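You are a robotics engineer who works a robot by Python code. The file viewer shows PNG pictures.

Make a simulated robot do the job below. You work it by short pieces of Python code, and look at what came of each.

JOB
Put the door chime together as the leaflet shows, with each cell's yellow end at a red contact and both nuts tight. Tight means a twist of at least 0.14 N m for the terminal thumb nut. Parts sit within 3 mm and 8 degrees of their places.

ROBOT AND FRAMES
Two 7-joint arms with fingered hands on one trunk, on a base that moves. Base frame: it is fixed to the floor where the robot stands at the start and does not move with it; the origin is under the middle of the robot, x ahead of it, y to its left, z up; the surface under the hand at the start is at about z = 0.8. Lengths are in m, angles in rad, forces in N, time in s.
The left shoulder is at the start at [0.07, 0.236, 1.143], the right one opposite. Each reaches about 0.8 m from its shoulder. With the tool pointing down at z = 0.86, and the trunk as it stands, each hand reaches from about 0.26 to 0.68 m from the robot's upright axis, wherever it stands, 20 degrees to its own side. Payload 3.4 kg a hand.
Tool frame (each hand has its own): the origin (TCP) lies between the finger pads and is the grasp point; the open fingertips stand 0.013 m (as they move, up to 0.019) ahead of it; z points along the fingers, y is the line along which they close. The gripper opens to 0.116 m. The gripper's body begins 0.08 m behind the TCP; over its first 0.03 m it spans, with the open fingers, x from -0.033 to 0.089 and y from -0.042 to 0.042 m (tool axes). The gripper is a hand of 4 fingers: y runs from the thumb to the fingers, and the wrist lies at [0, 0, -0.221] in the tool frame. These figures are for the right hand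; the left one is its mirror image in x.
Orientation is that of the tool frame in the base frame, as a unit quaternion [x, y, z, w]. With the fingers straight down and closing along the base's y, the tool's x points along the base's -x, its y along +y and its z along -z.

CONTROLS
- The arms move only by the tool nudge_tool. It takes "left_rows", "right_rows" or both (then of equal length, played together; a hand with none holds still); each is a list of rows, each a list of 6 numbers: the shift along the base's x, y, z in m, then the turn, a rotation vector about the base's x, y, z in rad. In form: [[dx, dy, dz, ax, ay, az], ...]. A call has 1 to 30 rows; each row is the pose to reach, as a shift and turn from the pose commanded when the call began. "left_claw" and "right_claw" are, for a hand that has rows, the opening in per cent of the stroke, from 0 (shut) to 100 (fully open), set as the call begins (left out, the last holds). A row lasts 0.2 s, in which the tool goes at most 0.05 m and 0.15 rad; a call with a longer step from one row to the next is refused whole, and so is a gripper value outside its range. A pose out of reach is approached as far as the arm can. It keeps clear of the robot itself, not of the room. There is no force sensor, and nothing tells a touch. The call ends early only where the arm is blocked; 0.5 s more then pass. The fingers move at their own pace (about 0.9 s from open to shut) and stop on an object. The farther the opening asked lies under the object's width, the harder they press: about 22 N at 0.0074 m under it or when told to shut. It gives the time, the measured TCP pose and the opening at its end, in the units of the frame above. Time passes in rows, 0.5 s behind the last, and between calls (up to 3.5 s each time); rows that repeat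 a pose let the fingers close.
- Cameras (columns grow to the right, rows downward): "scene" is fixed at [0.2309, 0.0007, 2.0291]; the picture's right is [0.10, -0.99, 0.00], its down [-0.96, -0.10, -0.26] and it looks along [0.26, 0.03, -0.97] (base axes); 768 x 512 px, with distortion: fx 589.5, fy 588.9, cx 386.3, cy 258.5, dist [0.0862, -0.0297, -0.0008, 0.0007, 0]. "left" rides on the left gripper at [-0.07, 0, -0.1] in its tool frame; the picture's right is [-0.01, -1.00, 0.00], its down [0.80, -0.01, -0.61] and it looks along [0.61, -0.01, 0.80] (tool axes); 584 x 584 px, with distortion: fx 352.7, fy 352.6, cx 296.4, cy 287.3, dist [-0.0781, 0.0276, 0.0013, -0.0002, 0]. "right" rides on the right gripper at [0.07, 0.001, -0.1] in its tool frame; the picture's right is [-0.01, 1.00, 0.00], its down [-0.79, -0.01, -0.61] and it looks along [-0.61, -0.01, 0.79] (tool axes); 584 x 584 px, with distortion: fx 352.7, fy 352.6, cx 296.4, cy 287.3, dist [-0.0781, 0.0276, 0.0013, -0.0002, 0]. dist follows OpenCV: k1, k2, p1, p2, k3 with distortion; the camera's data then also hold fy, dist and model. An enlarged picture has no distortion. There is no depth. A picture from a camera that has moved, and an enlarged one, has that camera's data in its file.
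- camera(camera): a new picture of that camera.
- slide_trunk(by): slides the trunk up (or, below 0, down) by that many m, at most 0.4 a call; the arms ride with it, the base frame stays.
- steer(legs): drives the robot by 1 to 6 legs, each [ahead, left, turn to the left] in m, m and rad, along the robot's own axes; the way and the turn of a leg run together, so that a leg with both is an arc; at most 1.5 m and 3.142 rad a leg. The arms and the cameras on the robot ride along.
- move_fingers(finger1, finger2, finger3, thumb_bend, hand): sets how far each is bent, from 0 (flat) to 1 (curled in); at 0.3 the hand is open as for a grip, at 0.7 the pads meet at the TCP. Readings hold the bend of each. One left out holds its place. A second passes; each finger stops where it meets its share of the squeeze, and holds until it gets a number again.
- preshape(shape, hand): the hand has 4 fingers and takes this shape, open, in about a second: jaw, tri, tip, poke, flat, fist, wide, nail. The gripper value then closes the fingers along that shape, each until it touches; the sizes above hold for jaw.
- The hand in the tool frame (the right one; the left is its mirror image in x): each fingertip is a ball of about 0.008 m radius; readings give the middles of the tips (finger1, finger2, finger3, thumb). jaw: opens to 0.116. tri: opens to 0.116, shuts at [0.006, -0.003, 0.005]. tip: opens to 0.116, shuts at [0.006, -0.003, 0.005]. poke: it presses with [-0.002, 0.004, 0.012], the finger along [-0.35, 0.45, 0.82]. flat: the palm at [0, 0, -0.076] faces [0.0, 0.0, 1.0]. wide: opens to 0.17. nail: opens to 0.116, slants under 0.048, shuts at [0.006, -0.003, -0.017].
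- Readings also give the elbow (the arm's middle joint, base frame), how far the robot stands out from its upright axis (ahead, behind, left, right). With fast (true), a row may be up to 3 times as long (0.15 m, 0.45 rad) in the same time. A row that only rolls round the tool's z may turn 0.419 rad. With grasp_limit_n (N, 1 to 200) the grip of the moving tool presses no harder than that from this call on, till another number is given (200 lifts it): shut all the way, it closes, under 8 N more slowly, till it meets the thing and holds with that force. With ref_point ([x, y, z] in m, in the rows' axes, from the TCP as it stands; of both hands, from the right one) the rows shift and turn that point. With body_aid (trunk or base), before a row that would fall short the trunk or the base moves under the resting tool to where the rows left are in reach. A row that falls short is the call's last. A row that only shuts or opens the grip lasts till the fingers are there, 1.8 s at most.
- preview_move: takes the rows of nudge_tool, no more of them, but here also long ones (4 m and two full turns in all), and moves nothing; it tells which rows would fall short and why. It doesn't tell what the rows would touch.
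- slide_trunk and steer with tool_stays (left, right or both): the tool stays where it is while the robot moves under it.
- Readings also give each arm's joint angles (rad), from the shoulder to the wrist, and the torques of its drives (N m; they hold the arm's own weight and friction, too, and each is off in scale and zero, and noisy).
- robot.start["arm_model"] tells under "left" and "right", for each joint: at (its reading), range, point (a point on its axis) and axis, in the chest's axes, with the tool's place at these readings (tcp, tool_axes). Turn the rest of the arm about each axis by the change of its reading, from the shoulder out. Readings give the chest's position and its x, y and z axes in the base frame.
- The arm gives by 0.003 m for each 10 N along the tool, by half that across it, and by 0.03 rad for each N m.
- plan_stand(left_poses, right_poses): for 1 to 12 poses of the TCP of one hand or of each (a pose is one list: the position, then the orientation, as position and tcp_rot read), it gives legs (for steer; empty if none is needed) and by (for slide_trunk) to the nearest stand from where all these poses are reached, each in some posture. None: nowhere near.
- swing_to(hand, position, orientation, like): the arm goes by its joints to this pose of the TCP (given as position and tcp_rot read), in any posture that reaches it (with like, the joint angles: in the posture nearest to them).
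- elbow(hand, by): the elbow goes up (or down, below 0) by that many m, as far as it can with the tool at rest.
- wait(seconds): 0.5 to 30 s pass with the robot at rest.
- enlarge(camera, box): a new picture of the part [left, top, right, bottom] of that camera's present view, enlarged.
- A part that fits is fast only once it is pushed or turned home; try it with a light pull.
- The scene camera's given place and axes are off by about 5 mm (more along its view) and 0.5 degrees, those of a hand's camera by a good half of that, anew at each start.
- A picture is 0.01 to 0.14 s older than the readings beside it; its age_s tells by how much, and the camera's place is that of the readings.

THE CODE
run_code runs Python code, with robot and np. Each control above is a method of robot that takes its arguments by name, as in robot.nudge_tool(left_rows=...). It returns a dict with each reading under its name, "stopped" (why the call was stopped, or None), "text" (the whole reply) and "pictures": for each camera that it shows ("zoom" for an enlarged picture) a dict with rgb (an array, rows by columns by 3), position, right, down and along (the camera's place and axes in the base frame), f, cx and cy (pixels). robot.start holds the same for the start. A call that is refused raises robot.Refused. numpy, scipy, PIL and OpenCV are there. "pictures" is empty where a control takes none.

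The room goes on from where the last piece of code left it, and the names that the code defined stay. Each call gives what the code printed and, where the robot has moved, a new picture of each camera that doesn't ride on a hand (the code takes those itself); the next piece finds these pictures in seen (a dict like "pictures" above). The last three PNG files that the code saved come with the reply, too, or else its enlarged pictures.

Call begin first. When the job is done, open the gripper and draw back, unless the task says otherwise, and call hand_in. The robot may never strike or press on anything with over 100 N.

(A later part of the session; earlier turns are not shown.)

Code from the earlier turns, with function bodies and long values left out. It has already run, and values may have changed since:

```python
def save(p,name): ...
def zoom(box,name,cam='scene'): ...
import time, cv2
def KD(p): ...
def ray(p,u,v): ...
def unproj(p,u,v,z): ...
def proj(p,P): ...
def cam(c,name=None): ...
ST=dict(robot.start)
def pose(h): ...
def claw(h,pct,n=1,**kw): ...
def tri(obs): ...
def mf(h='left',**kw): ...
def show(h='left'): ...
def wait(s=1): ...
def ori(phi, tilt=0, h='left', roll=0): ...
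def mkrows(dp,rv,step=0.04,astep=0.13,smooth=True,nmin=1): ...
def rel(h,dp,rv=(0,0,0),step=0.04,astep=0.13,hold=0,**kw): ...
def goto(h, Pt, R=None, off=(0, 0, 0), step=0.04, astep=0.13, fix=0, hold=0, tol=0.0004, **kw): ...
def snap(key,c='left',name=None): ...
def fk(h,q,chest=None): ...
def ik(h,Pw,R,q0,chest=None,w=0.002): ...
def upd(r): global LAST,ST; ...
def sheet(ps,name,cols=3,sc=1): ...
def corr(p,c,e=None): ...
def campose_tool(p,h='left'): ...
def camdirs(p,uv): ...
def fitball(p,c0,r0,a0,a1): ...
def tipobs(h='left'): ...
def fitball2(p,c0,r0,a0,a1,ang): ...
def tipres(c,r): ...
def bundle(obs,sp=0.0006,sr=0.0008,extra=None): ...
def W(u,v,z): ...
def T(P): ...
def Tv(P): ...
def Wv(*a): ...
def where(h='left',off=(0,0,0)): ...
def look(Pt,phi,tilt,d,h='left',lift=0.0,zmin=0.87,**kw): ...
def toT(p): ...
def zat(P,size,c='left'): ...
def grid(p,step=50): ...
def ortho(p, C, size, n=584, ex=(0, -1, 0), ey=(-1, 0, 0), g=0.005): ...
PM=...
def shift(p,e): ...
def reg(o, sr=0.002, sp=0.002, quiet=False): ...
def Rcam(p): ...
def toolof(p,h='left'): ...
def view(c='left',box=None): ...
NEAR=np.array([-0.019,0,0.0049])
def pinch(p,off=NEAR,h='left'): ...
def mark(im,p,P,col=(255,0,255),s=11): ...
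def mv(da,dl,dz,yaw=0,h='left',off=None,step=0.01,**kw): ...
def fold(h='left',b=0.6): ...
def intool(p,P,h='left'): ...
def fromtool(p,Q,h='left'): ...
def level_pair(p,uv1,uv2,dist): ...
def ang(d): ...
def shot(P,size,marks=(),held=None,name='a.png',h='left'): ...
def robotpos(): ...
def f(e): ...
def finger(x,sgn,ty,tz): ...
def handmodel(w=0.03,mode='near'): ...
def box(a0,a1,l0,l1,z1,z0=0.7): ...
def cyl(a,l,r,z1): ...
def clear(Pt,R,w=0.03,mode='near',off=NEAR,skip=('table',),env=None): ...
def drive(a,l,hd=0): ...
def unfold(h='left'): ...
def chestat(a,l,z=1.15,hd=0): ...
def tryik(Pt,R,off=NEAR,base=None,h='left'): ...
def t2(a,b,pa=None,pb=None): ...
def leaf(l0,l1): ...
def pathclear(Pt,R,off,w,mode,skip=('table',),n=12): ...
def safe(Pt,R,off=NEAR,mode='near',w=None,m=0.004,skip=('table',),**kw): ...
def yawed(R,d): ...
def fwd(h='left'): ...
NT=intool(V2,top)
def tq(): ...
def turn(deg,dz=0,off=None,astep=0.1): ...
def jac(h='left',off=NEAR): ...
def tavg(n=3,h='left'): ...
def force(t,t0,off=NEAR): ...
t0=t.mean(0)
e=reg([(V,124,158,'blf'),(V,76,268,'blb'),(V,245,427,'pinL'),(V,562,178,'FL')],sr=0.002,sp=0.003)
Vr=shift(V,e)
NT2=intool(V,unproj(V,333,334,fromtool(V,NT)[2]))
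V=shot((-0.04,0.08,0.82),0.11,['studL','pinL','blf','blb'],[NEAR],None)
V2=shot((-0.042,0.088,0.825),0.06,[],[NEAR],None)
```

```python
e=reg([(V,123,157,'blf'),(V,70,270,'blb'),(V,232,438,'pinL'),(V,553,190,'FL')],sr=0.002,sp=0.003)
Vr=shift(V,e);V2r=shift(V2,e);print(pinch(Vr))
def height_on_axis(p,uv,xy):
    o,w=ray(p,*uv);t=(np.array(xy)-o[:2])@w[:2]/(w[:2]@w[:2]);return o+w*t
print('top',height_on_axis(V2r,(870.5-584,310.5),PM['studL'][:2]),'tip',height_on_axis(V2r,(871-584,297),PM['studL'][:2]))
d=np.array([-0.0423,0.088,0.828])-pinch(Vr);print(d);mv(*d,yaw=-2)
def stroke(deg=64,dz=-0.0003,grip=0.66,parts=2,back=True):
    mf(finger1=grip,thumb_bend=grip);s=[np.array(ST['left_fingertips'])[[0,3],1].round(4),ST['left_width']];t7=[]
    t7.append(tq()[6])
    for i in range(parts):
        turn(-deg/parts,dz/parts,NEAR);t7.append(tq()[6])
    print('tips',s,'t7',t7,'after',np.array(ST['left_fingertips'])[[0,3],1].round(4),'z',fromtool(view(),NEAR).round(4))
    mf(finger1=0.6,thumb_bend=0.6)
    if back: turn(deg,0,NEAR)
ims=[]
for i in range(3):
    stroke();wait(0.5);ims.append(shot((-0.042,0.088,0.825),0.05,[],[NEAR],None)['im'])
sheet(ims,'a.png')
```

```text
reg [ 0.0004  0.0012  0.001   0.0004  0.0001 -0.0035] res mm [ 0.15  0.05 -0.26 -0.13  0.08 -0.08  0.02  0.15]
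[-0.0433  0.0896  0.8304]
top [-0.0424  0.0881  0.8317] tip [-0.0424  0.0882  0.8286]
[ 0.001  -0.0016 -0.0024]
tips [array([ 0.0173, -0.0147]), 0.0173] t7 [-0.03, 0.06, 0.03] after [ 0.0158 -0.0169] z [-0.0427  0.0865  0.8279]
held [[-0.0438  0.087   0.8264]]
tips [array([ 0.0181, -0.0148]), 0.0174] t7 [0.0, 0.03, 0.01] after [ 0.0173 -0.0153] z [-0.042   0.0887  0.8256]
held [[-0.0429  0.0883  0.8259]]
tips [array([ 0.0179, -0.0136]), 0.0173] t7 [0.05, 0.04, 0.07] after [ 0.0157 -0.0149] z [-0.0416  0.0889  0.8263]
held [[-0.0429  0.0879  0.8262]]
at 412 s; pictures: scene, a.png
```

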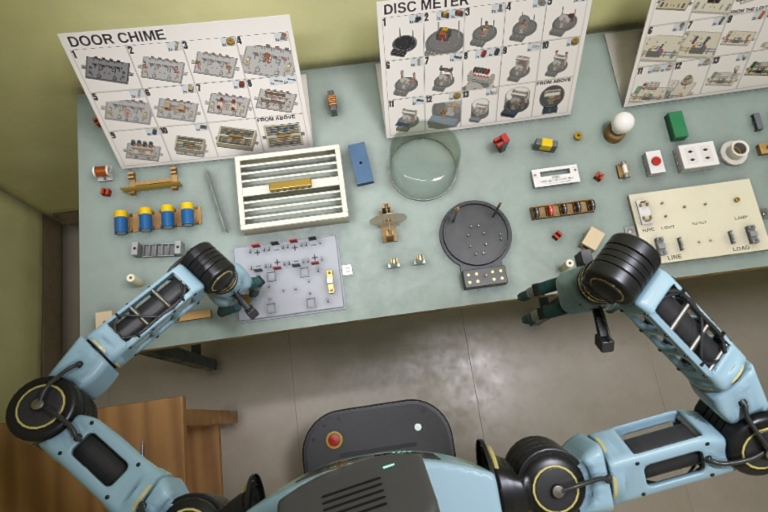

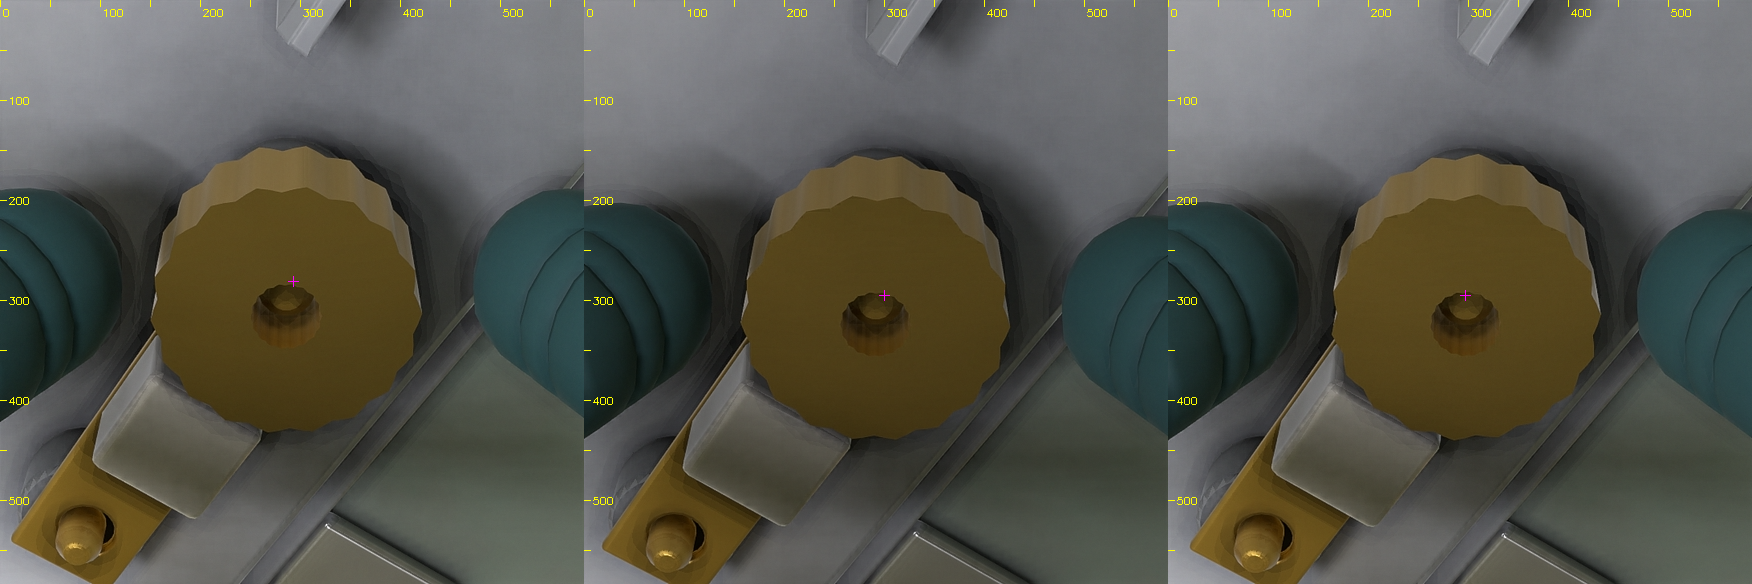

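```python
def nutshot(xy=(-0.0423,0.088)):
    V=zat((*xy,0.829),0.032);V['im']=grid(V);return V
ims=[nutshot()['im']]
mf(finger1=0.66,thumb_bend=0.66);t0=tavg(3).mean(0);ims.append(nutshot()['im'])
for i in range(3):
    mv(0,0,0.001);t=tavg(2).mean(0);print(force(t,t0).round(1),fromtool(view(),NEAR))
ims.append(nutshot()['im'])
mv(0,0,-0.003)
sheet(ims,'a.png')
```

```text
[ 0.   0.  -0.3] [-0.0431  0.0877  0.8262]
[-0.3  0.2 -2.4] [-0.0431  0.0876  0.8267]
[-0.2  0.1 -4. ] [-0.0433  0.0892  0.827 ]
at 419 s; pictures: scene, a.png
```

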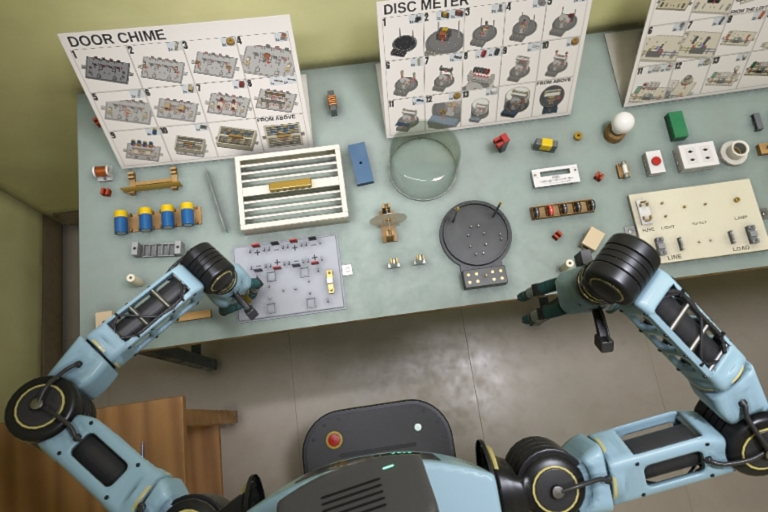

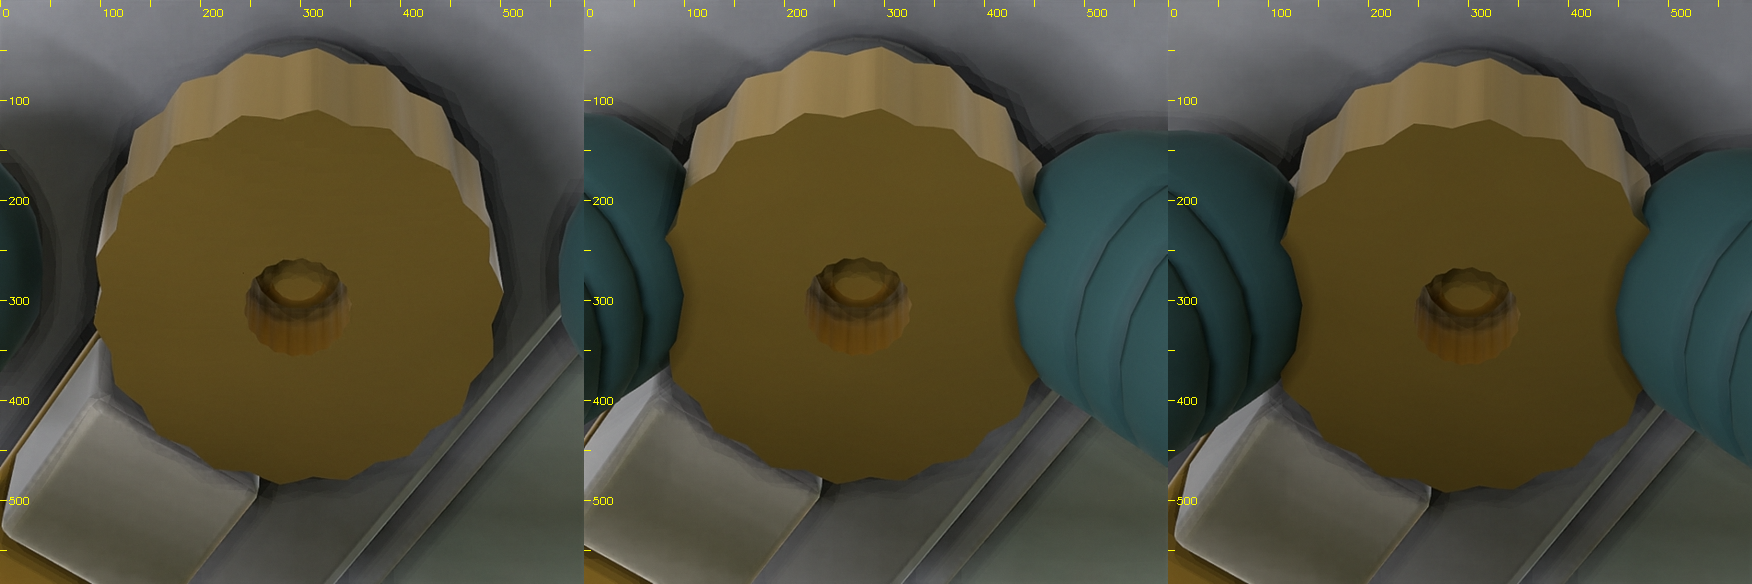

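```python
mf(finger1=0.6,thumb_bend=0.6)
def stroke(deg=64,dz=-0.0001,grip=0.66,parts=2,back=True):
    mf(finger1=grip,thumb_bend=grip);w=ST['left_width'];t7=[tq()[6]]
    for i in range(parts):
        turn(-deg/parts,dz/parts,NEAR);t7.append(tq()[6])
    print('w',w,'t7',t7,'tips',np.array(ST['left_fingertips'])[[0,3],1].round(4),'at',fromtool(view(),NEAR).round(4))
    mf(finger1=0.6,thumb_bend=0.6)
    if back: turn(deg,0,NEAR)
    return t7
ims=[];tt=time.time()
for i in range(9):
    t7=stroke(dz=0)
    if i%3==2: ims.append(nutshot()['im'])
    if max(t7[1:])>0.11: ims.append(nutshot()['im']);break
sheet(ims,'a.png');print(time.time()-tt)
```

```text
w 0.0166 t7 [0.05, 0.04, 0.04] tips [ 0.0176 -0.0146] at [-0.0421  0.0884  0.8256]
w 0.0174 t7 [0.0, 0.04, 0.02] tips [ 0.0167 -0.0148] at [-0.0423  0.0889  0.825 ]
w 0.0173 t7 [0.05, 0.07, 0.04] tips [ 0.0181 -0.0146] at [-0.0414  0.0895  0.8258]
w 0.0167 t7 [0.02, 0.02, 0.03] tips [ 0.0156 -0.0164] at [-0.0427  0.0876  0.825 ]
w 0.0165 t7 [0.08, 0.15, 0.04] tips [ 0.0177 -0.0138] at [-0.0411  0.0894  0.8261]
55.7552011013031
at 465 s; pictures: scene, a.png
```

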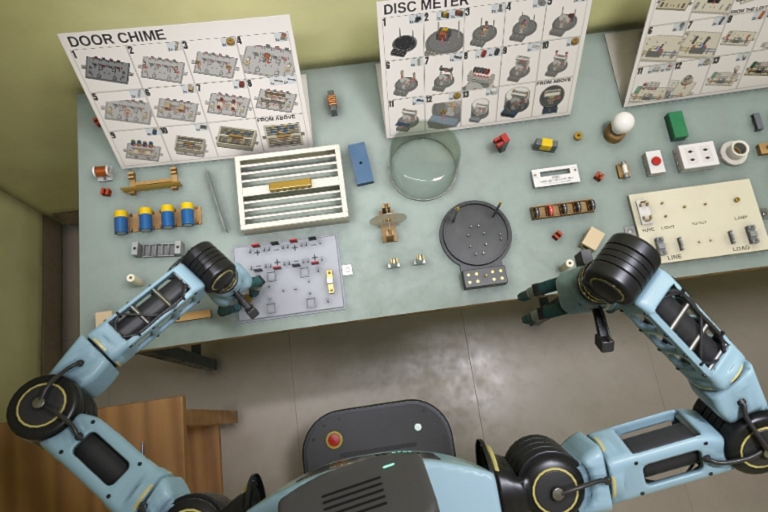

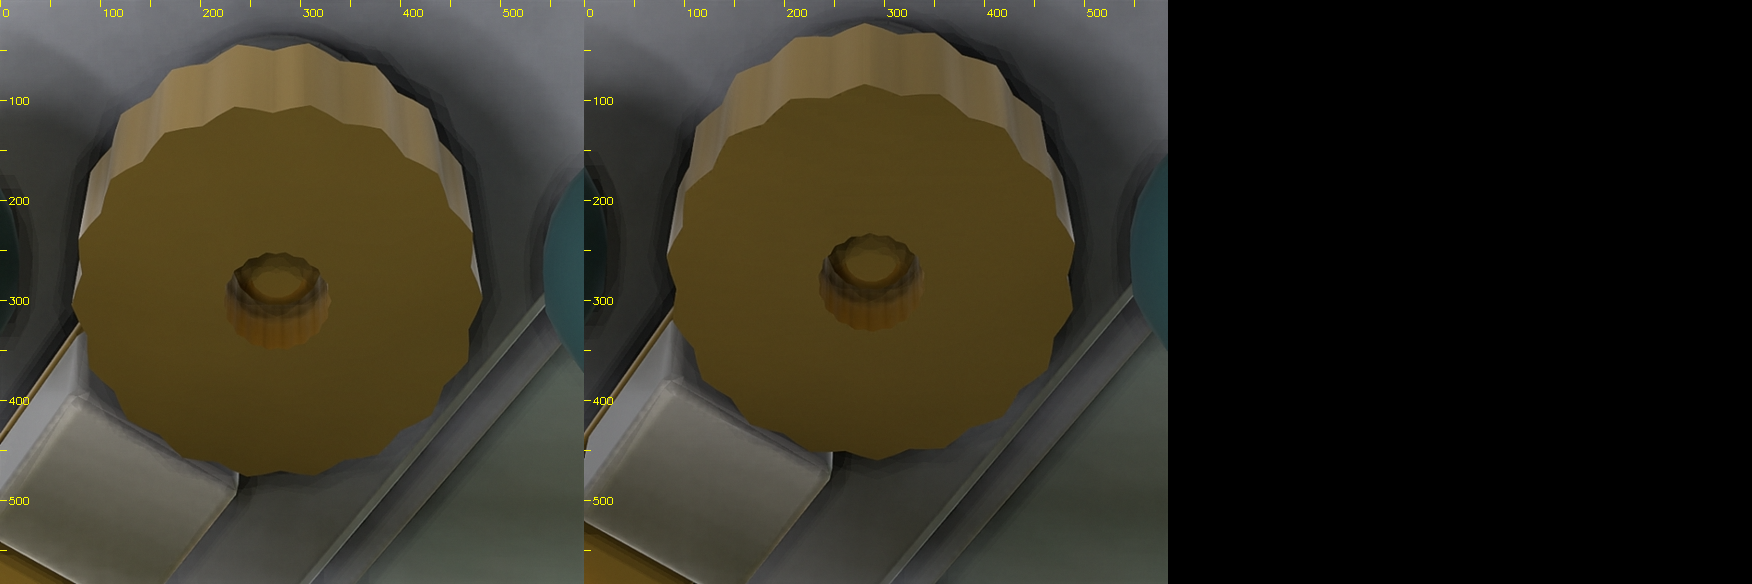

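```python
def twist(t,t0):
    J=jac();A=J[[0,1,5]][:,4:].T
    x=np.linalg.solve(A,(np.array(t)-t0)[4:]);return x   # side force (2) and twist that the hand puts on the nut (clockwise negative)
T0=np.zeros(7);T0[4:]=tavg(4).mean(0)[4:];print(T0)
def stroke(deg=64,dz=0,grip=0.66,parts=2,back=True,n=1):
    mf(finger1=grip,thumb_bend=grip);w=ST['left_width'];tw=[];Fs=[]
    for i in range(parts):
        turn(-deg/parts,dz/parts,NEAR);t=[tq()]+([] if n==1 else list(tavg(n-1)));x=twist(np.mean(t,0),T0);tw.append(round(-x[2],3));Fs.append(round(np.hypot(*x[:2]),1))
    print('w',w,'twist',tw,'side',Fs,'t7',tq()[6],'tips',np.array(ST['left_fingertips'])[[0,3],1].round(4))
    mf(finger1=0.6,thumb_bend=0.6)
    if back: turn(deg,0,NEAR)
    return tw
ims=[]
for i in range(9):
    tw=stroke()
    if i%3==2: ims.append(nutshot()['im'])
    if tw[-1]>0.11: ims.append(nutshot()['im']);break
sheet(ims,'a.png')
```

```text
[ 0.      0.      0.      0.      0.0875 -0.0275 -0.0125]
w 0.0173 twist [np.float64(0.014), np.float64(0.059)] side [np.float64(4.6), np.float64(6.9)] t7 0.06 tips [ 0.0181 -0.0156]
w 0.0174 twist [np.float64(-0.029), np.float64(0.047)] side [np.float64(4.5), np.float64(7.4)] t7 0.08 tips [ 0.0171 -0.015 ]
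w 0.0168 twist [np.float64(-0.004), np.float64(0.03)] side [np.float64(2.9), np.float64(5.2)] t7 0.05 tips [ 0.017  -0.0146]
w 0.0171 twist [np.float64(0.015), np.float64(0.025)] side [np.float64(5.0), np.float64(5.3)] t7 0.06 tips [ 0.0178 -0.0147]
w 0.0175 twist [np.float64(0.025), np.float64(0.036)] side [np.float64(5.7), np.float64(5.7)] t7 0.06 tips [ 0.0182 -0.0134]
w 0.0167 twist [np.float64(0.037), np.float64(0.039)] side [np.float64(3.7), np.float64(6.4)] t7 0.07 tips [ 0.0164 -0.014 ]
w 0.0173 twist [np.float64(0.075), np.float64(0.034)] side [np.float64(4.4), np.float64(5.9)] t7 0.06 tips [ 0.0176 -0.0142]
w 0.0169 twist [np.float64(0.027), np.float64(0.019)] side [np.float64(4.4), np.float64(3.9)] t7 0.04 tips [ 0.0182 -0.0143]
w 0.0168 twist [np.float64(-0.015), np.float64(0.019)] side [np.float64(3.6), np.float64(3.5)] t7 0.02 tips [ 0.0168 -0.0149]
at 544 s; pictures: scene, a.png
```

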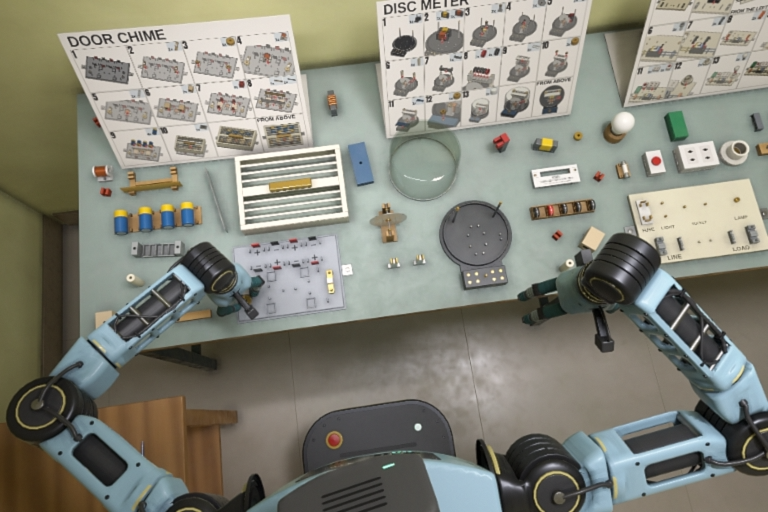

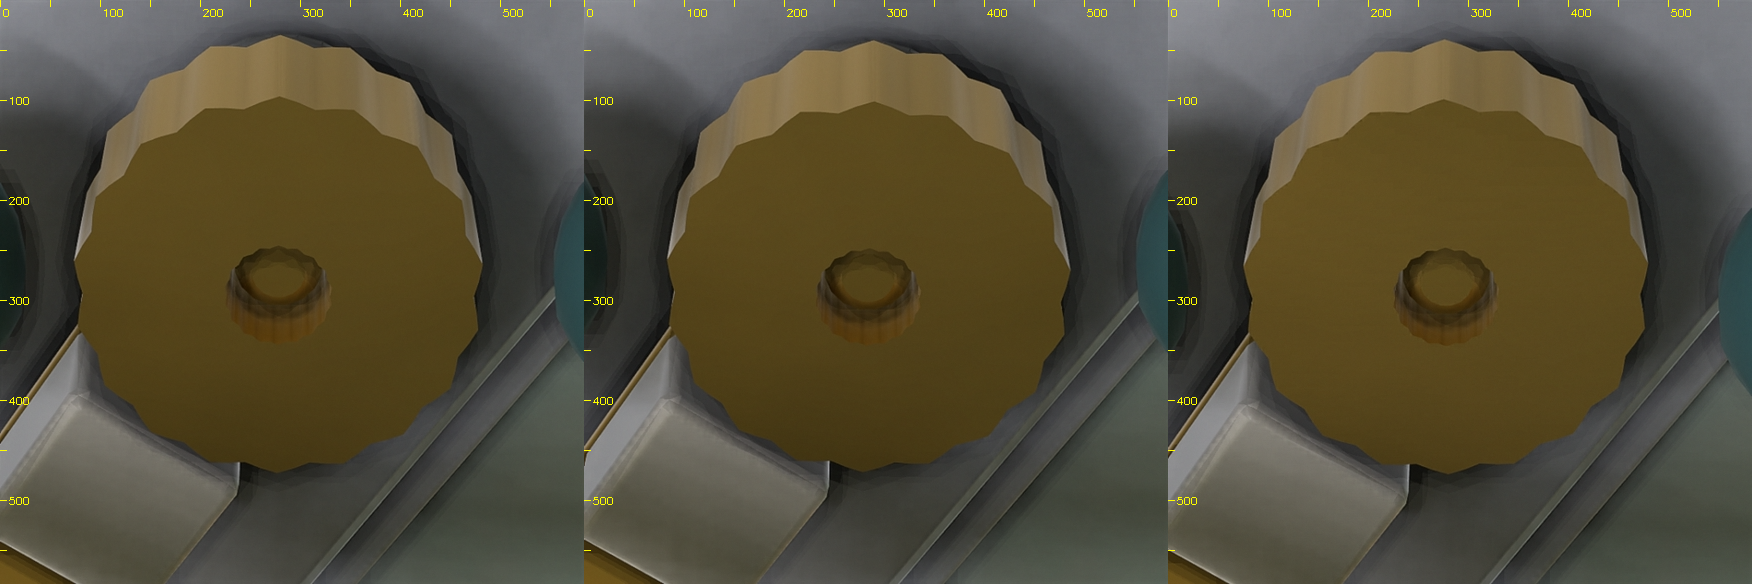

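```python
def stroke(deg=64,dz=0,grip=0.66,parts=2,back=True,n=1):
    mf(finger1=grip,thumb_bend=grip);w=ST['left_width'];tw=[];Fs=[]
    for i in range(parts):
        turn(-deg/parts,dz/parts,NEAR);t=[tq()]+([] if n==1 else list(tavg(n-1)));x=twist(np.mean(t,0),T0);tw.append(round(float(-x[2]),3));Fs.append(round(float(np.hypot(*x[:2])),1))
    print('w',w,'twist',tw,'side',Fs,'t7',tq()[6],'tips',np.array(ST['left_fingertips'])[[0,3],1].round(4))
    mf(finger1=0.6,thumb_bend=0.6)
    if back: turn(deg,0,NEAR)
    return tw
print(fromtool(view(),NEAR));mv(0,0,-0.0004)
ims=[]
for i in range(15):
    tw=stroke()
    if i%5==4: ims.append(nutshot()['im'])
    if tw[-1]>0.11: ims.append(nutshot()['im']);break
sheet(ims,'a.png')
```

```text
[-0.0418  0.0878  0.8263]
w 0.0174 twist [0.039, 0.063] side [4.9, 5.6] t7 0.03 tips [ 0.0179 -0.0141]
w 0.0173 twist [0.037, 0.054] side [3.0, 2.0] t7 -0.03 tips [ 0.0173 -0.0151]
w 0.0165 twist [0.005, 0.035] side [2.0, 5.7] t7 0.06 tips [ 0.0174 -0.0145]
w 0.0174 twist [0.003, 0.039] side [1.0, 3.8] t7 0.02 tips [ 0.0161 -0.0164]
w 0.0176 twist [0.021, 0.115] side [3.9, 5.2] t7 -0.03 tips [ 0.018  -0.0144]
at 589 s; pictures: scene, a.png
```

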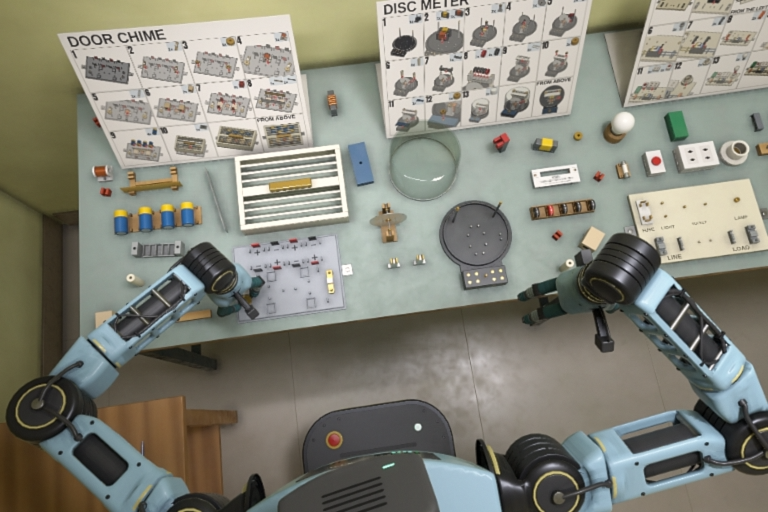

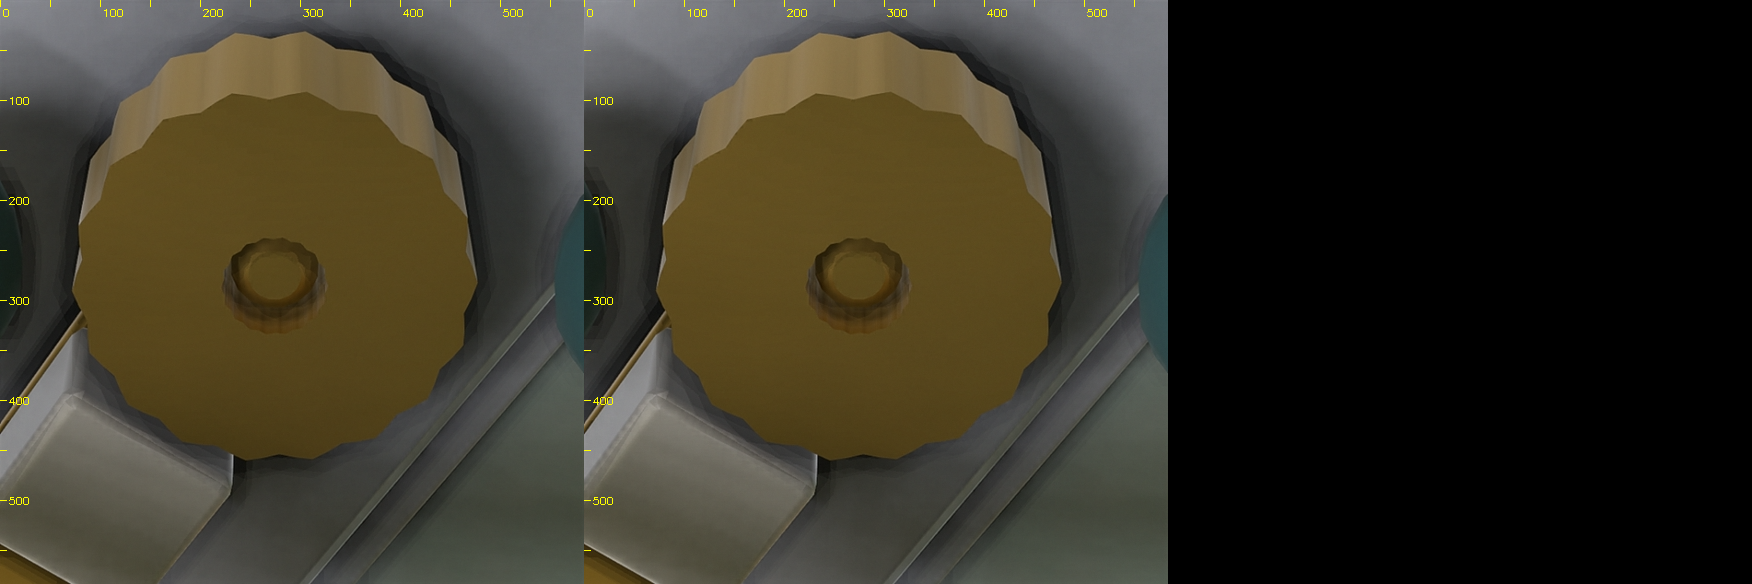

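```python
ims=[]
for i in range(9):
    tw=stroke(parts=3,n=3)
    if i%4==3: ims.append(nutshot()['im'])
    if tw[-1]>0.10: ims.append(nutshot()['im']);break
sheet(ims,'a.png')
```

```text
w 0.0172 twist [0.038, 0.063, 0.015] side [4.2, 4.0, 1.9] t7 0.04 tips [ 0.0167 -0.0149]
w 0.0169 twist [0.06, 0.057, 0.093] side [3.8, 6.2, 6.8] t7 0.02 tips [ 0.0183 -0.0138]
w 0.017 twist [0.042, 0.052, 0.023] side [3.0, 5.6, 2.5] t7 0.05 tips [ 0.0175 -0.0159]
w 0.0173 twist [0.055, 0.065, 0.115] side [5.0, 7.3, 8.5] t7 0.03 tips [ 0.0187 -0.0125]
at 638 s; pictures: scene, a.png
```

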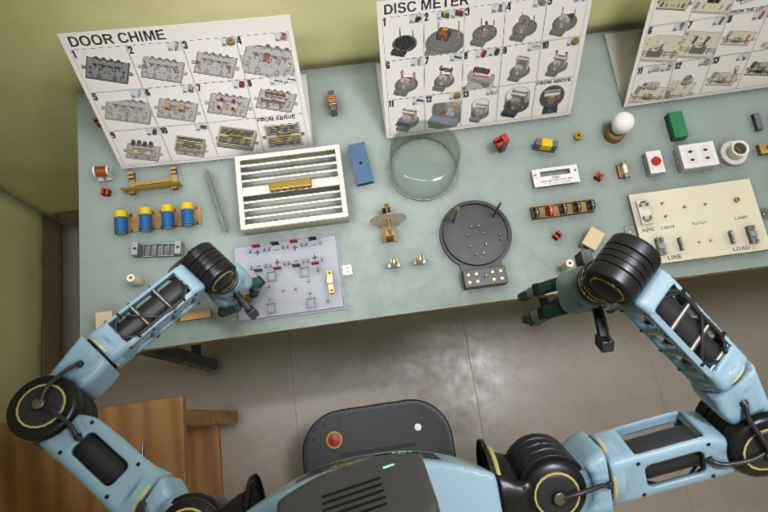

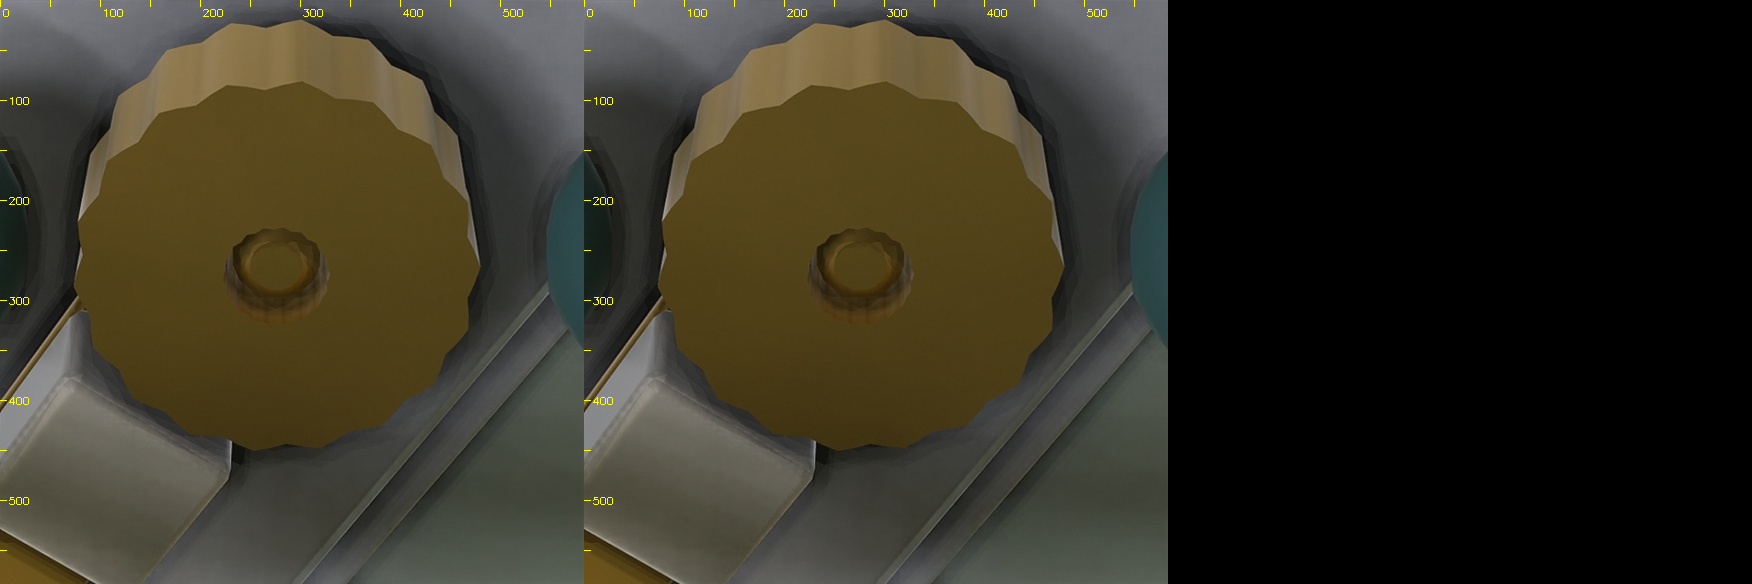

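```python
def meas(n=2): return twist(np.mean([tq()]+list(tavg(n-1)),0),T0)
def stroke(deg=63,grip=0.66,parts=3,n=2,pics=None,k=0.00012,xy=(-0.0423,0.088)):
    mf(finger1=grip,thumb_bend=grip);w=ST['left_width'];x=meas(n);tw=[];Fs=[x[:2].round(1).tolist()];tot=np.zeros(2)
    if pics is not None: pics.append(nutshot(xy)['im'])
    for i in range(parts):
        d=-k*x[:2];tot+=d
        mv(d[0],d[1],0,yaw=-deg/parts,off=NEAR,astep=0.1);x=meas(n);tw.append(round(float(-x[2]),3));Fs.append(x[:2].round(1).tolist())
        if pics is not None: pics.append(nutshot(xy)['im'])
    print('w',w,'twist',tw,'F',Fs,'tips',np.array(ST['left_fingertips'])[[0,3],1].round(4))
    mf(finger1=0.6,thumb_bend=0.6)
    mv(-tot[0],-tot[1],0,yaw=deg,off=NEAR,astep=0.1)
    return tw
ims=[]
for i in range(8):
    tw=stroke()
    if i%3==2: ims.append(nutshot()['im'])
    if tw[-1]>0.13: ims.append(nutshot()['im']);break
sheet(ims,'a.png')
```

```text
w 0.0173 twist [-0.013, 0.024, 0.101] F [[1.2, -1.0], [-0.7, -0.4], [2.4, -2.8], [-1.9, -3.1]] tips [ 0.0159 -0.016 ]
w 0.0169 twist [0.042, 0.01, -0.052] F [[3.5, -2.2], [3.1, -3.0], [3.7, -4.1], [0.6, 0.9]] tips [ 0.0165 -0.0151]
w 0.017 twist [0.025, -0.006, 0.043] F [[2.0, -1.7], [2.1, -2.9], [3.5, -0.8], [-1.6, -1.8]] tips [ 0.0172 -0.017 ]
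w 0.0176 twist [0.036, 0.031, 0.02] F [[2.3, -0.4], [3.7, -2.3], [2.7, -3.8], [-1.3, -2.4]] tips [ 0.0165 -0.0174]
w 0.0169 twist [0.024, -0.014, -0.03] F [[2.4, -2.1], [5.3, -1.8], [3.2, -3.6], [-1.7, -2.2]] tips [ 0.016  -0.0157]
w 0.0169 twist [0.043, 0.03, 0.056] F [[1.9, -1.9], [5.3, -0.4], [-1.6, -3.1], [-1.1, -2.4]] tips [ 0.0167 -0.0157]
w 0.0166 twist [-0.01, 0.027, 0.013] F [[4.5, -1.1], [3.4, 0.6], [2.6, -4.3], [-0.1, -1.4]] tips [ 0.0161 -0.0162]
w 0.0172 twist [0.042, -0.014, -0.012] F [[0.9, -1.6], [5.3, 0.1], [2.5, -3.2], [-0.4, -0.4]] tips [ 0.0156 -0.0161]
at 728 s; pictures: scene, a.png
```

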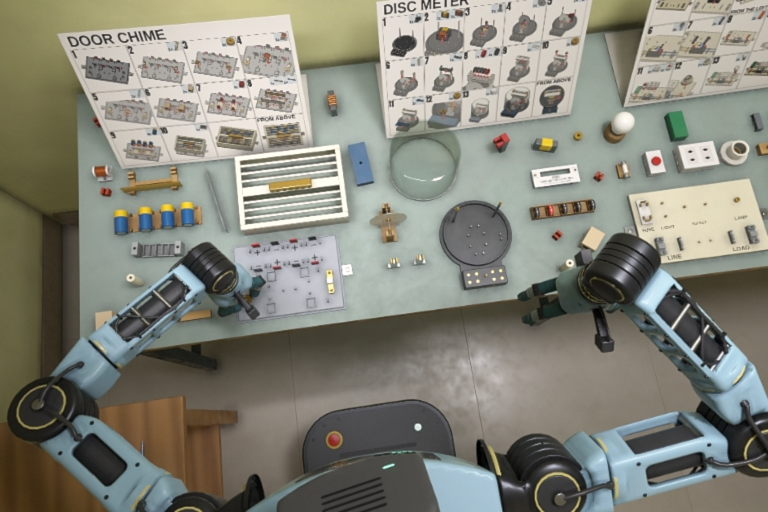

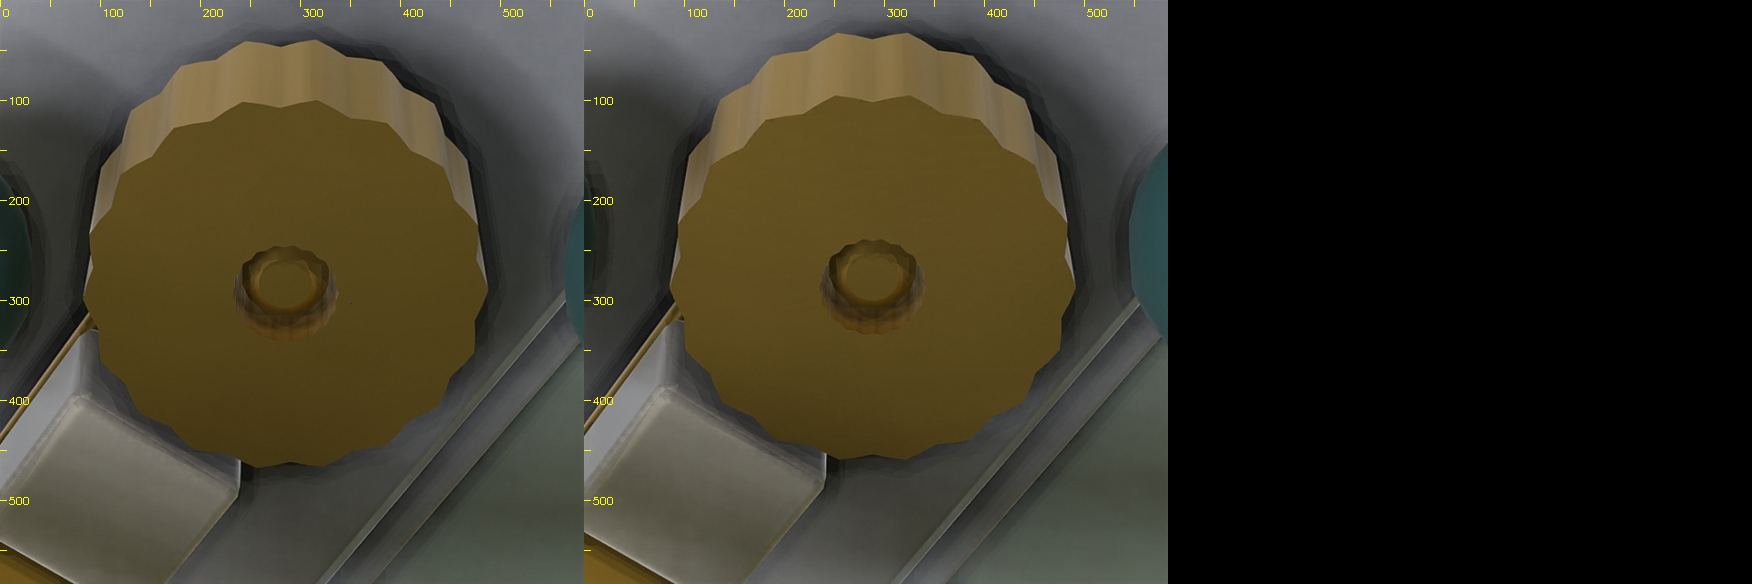

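```python
ims=[nutshot()['im']]
mf(finger1=0.66,thumb_bend=0.66);ims.append(nutshot()['im']);print(ST['left_fingertips'],ST['left_width'])
for i in range(6):
    turn(-5,0,NEAR);t=tavg(4).mean(0);x=twist(t,T0);print(t.round(2),x.round(3),ST['left_joint angles'][6],ST['left_fingertips'][0],ST['left_fingertips'][3])
    ims.append(nutshot()['im'])
sheet(ims,'a.png',4,0.75)
```

```text
[[-0.0189, 0.0172, 0.0056], [0.019, -0.0191, -0.0434], [0.0189, 0.0109, -0.0182], [-0.0187, -0.0154, 0.0051]] 0.0171
[ 8.77  0.23  8.58 -0.19 -0.5   0.41  0.02] [3.332 0.247 0.006] -0.182 [-0.0197, 0.0166, 0.0054] [-0.0193, -0.015, 0.0061]
[ 8.92 -0.07  9.25 -0.4  -0.75  0.73  0.02] [ 5.081 -0.122 -0.011] -0.271 [-0.0188, 0.016, 0.0044] [-0.0193, -0.015, 0.0061]
[ 8.89  0.25  9.08 -0.24 -0.63  0.57  0.01] [ 4.207  0.049 -0.   ] -0.354 [-0.0186, 0.0166, 0.0051] [-0.019, -0.0152, 0.0049]
[ 8.56 -0.22  8.68  0.41  0.2   0.34  0.07] [ 0.74  -1.523  0.054] -0.447 [-0.0185, 0.0171, 0.0056] [-0.0188, -0.015, 0.0046]
[ 8.33 -0.13  8.44  0.59  0.3   0.19  0.03] [-0.091 -1.312  0.018] -0.518 [-0.0191, 0.0159, 0.0046] [-0.0186, -0.0164, 0.0057]
[ 7.82 -0.42  7.77  0.72  0.46  0.22  0.02] [-0.628 -1.907 -0.005] -0.604 [-0.0198, 0.0161, 0.0051] [-0.0187, -0.0156, 0.005]
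at 746 s; pictures: scene, a.png
```

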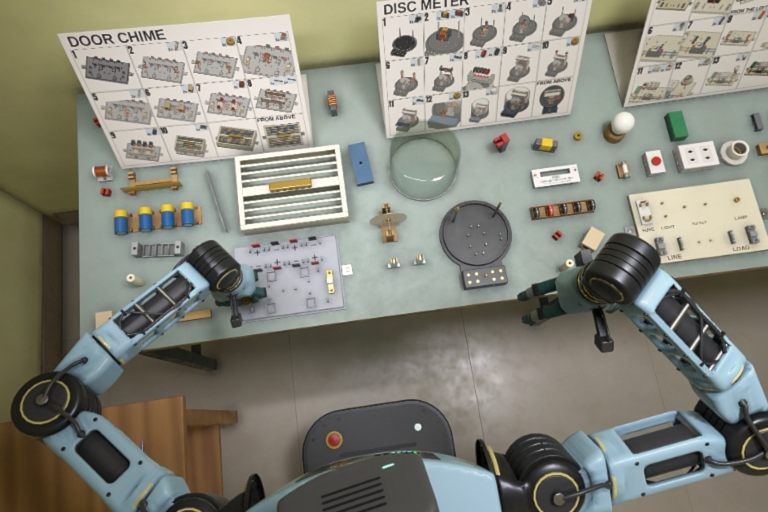

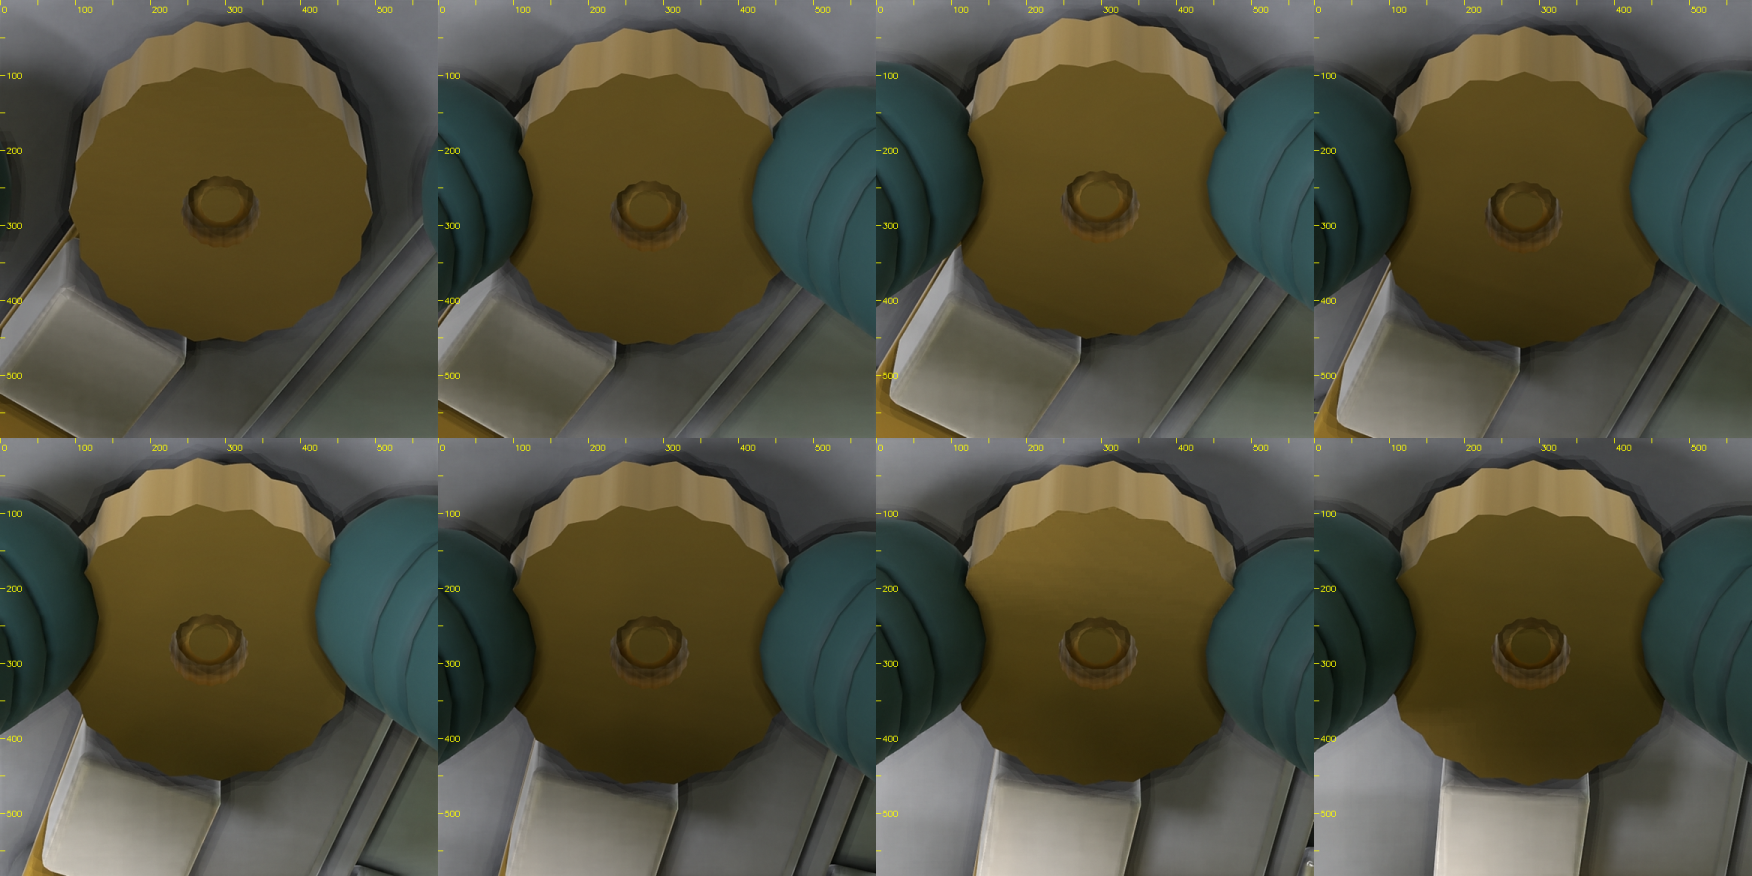

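```python
where(off=NEAR)
mf(finger1=0.6,thumb_bend=0.6);mv(0,0,0.001);mf(finger1=0.66,thumb_bend=0.66)
t0=tavg(4).mean(0);print(t0,fromtool(view(),NEAR),ST['left_width'])
tot=0
for i in range(10):
    mv(0,0,-0.001);tot+=0.001;t1=np.array(tq());t=tavg(2).mean(0);tp=np.array(ST['left_fingertips'])[[0,3]]
    z=fromtool(view(),NEAR)[2]
    print(i,force(t1,t0).round(1),force(t,t0).round(1),z.round(4),tp[:,1:].ravel(),ST['left_width'])
    if z-(tp[:,2].mean()-0.005)<0.8205: break
V=nutshot();save({'rgb':V['im']},'a.png')
mf(finger1=0.6,thumb_bend=0.6);mv(0,0,tot-0.001);print(fromtool(view(),NEAR))
```

```text
left pt [-0.0447  0.0877  0.8271] phi 4.3 tilt -0.0 roll 0.1 q [1.433, 0.902, -1.719, 1.778, 1.431, -1.335, -0.604] w 0.0171
[ 8.52   -0.9075  9.05    0.6225  0.335   0.5975  0.0675] [-0.0432  0.0882  0.8259] 0.0168
0 [0.8 0.8 1.4] [1.6 0.8 1. ] 0.8256 [ 0.0175  0.0067 -0.0141  0.0042] 0.0168
1 [0.2 0.4 2.4] [0.3 0.2 2.6] 0.8244 [ 0.0175  0.0067 -0.0141  0.0042] 0.0168
2 [-0.5  0.2  3.2] [-0.4  0.1  3.1] 0.8241 [ 0.0175  0.0067 -0.0141  0.0042] 0.0168
3 [-0.8  0.7  3.9] [-0.3  1.4  3.1] 0.8238 [ 0.0175  0.0067 -0.0141  0.0042] 0.0168
4 [-0.8  2.1  5.1] [-0.3  2.2  4.3] 0.8236 [ 0.0175  0.0067 -0.0141  0.0042] 0.0168
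5 [0.  0.8 5.7] [0.8 0.6 5.2] 0.8233 [ 0.0175  0.0067 -0.0141  0.0042] 0.0167
6 [0.8 0.8 5.1] [0.8 0.6 5.3] 0.8233 [ 0.0175  0.0067 -0.0141  0.0042] 0.0167
7 [-0.3 -1.9  4.4] [ 1.3 -0.2  1.3] 0.8176 [ 0.016   0.0071 -0.016   0.0025] 0.0175
[-0.0434  0.0858  0.8261]
at 764 s; pictures: scene, a.png
```

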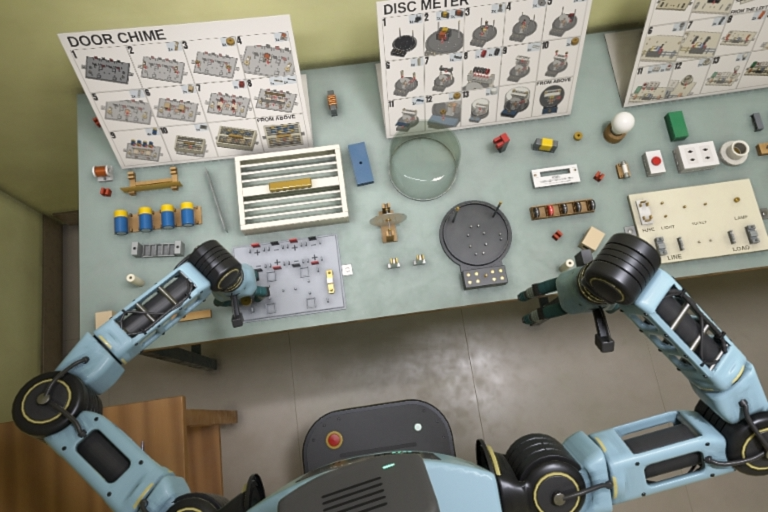

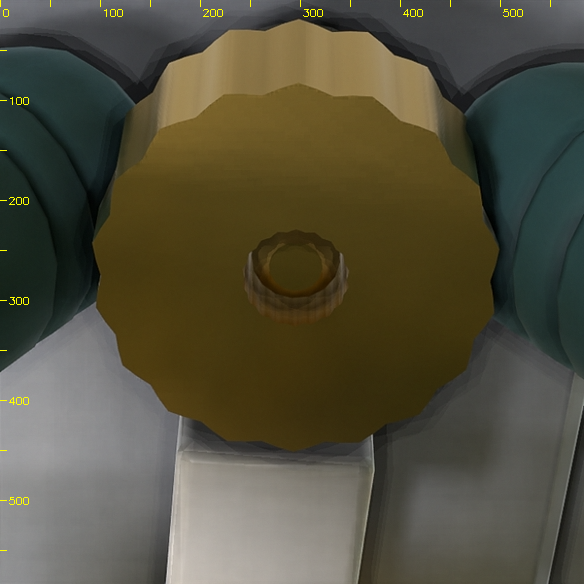

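```python
mv(0,0,0.014,step=0.004);mf(finger1=0.69,thumb_bend=0.69);show()
goto('left',(-0.0423,0.088,0.8385),ori(0,0),off=NEAR,step=0.003);mv(0,0,-0.001)
t0=tavg(4).mean(0);z0=fromtool(view(),NEAR)[2];print(t0,z0,ST['chest position'])
tot=0
for i in range(8):
    mv(0,0,-0.001);tot+=0.001;t=tavg(3).mean(0);tp=np.array(ST['left_fingertips'])[[0,3]]
    z=fromtool(view(),NEAR)[2]
    print(i,(t-t0).round(2),force(t,t0).round(1),'defl',round(z-(z0-tot),4),z.round(4),tp[:,1:].ravel(),ST['chest position'][2])
    if z-(z0-tot)>0.005: break
mv(0,0,tot+0.002);print(tavg(3).mean(0)-t0,fromtool(view(),NEAR))
```

```text
fingers 0.005 [0.68, 1.0, 0.85, 0.69] [[-0.0194, 0.0096, 0.0047], [0.019, -0.0191, -0.0434], [0.0189, 0.0109, -0.0182], [-0.018, -0.0101, 0.0052]]
[ 8.13    0.5925  7.59    0.3125  0.075  -0.0675 -0.0075] 0.8394039595536316 [0.0442, -0.0217, 1.1621]
0 [ 0.03 -0.15  0.05 -0.18 -0.01 -0.01  0.02] [-0.1 -0.   0. ] defl -0.0016 0.8368 [ 0.0096  0.0047 -0.0101  0.0052] 1.1621
1 [ 0.04 -0.14  0.16  0.01 -0.03  0.03  0.02] [-0.2  0.1 -0.1] defl -0.0015 0.8359 [ 0.0096  0.0047 -0.0101  0.0052] 1.1621
2 [-1.09  0.08 -1.78 -0.43 -0.27 -0.06  0.01] [-0.4 -0.8  4.2] defl 0.0007 0.8371 [ 0.0098  0.0045 -0.0101  0.0052] 1.1617
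3 [-0.97  0.56 -1.79 -0.48 -0.6   0.04  0.02] [-1.4 -1.3  4.7] defl -0.0018 0.8336 [ 0.0128  0.0059 -0.0161  0.0061] 1.1619
4 [-1.68  0.03 -2.72 -0.34 -0.15 -0.07  0.04] [ 0.2 -0.6  5.9] defl 0.001 0.8354 [ 0.0105  0.0052 -0.0094  0.0049] 1.1617
5 [-1.49  0.24 -2.43 -0.38 -0.32 -0.03  0.05] [-0.4 -0.8  5.6] defl 0.002 0.8354 [ 0.0105  0.0052 -0.0094  0.0049] 1.1617
6 [-2.12 -0.01 -3.31 -0.5  -0.33  0.    0.05] [-0.4 -0.7  7.8] defl 0.0029 0.8353 [ 0.0105  0.0052 -0.0094  0.0049] 1.1617
7 [-2.74 -0.21 -4.01 -0.56 -0.34  0.09  0.02] [-0.5 -0.5  9.8] defl 0.0038 0.8352 [ 0.0105  0.0052 -0.0094  0.0049] 1.1618
[-0.0433 -0.1125  0.1133 -0.1725 -0.015   0.0108  0.0108] [-0.0391  0.0888  0.8396]
at 788 s; pictures: scene
```

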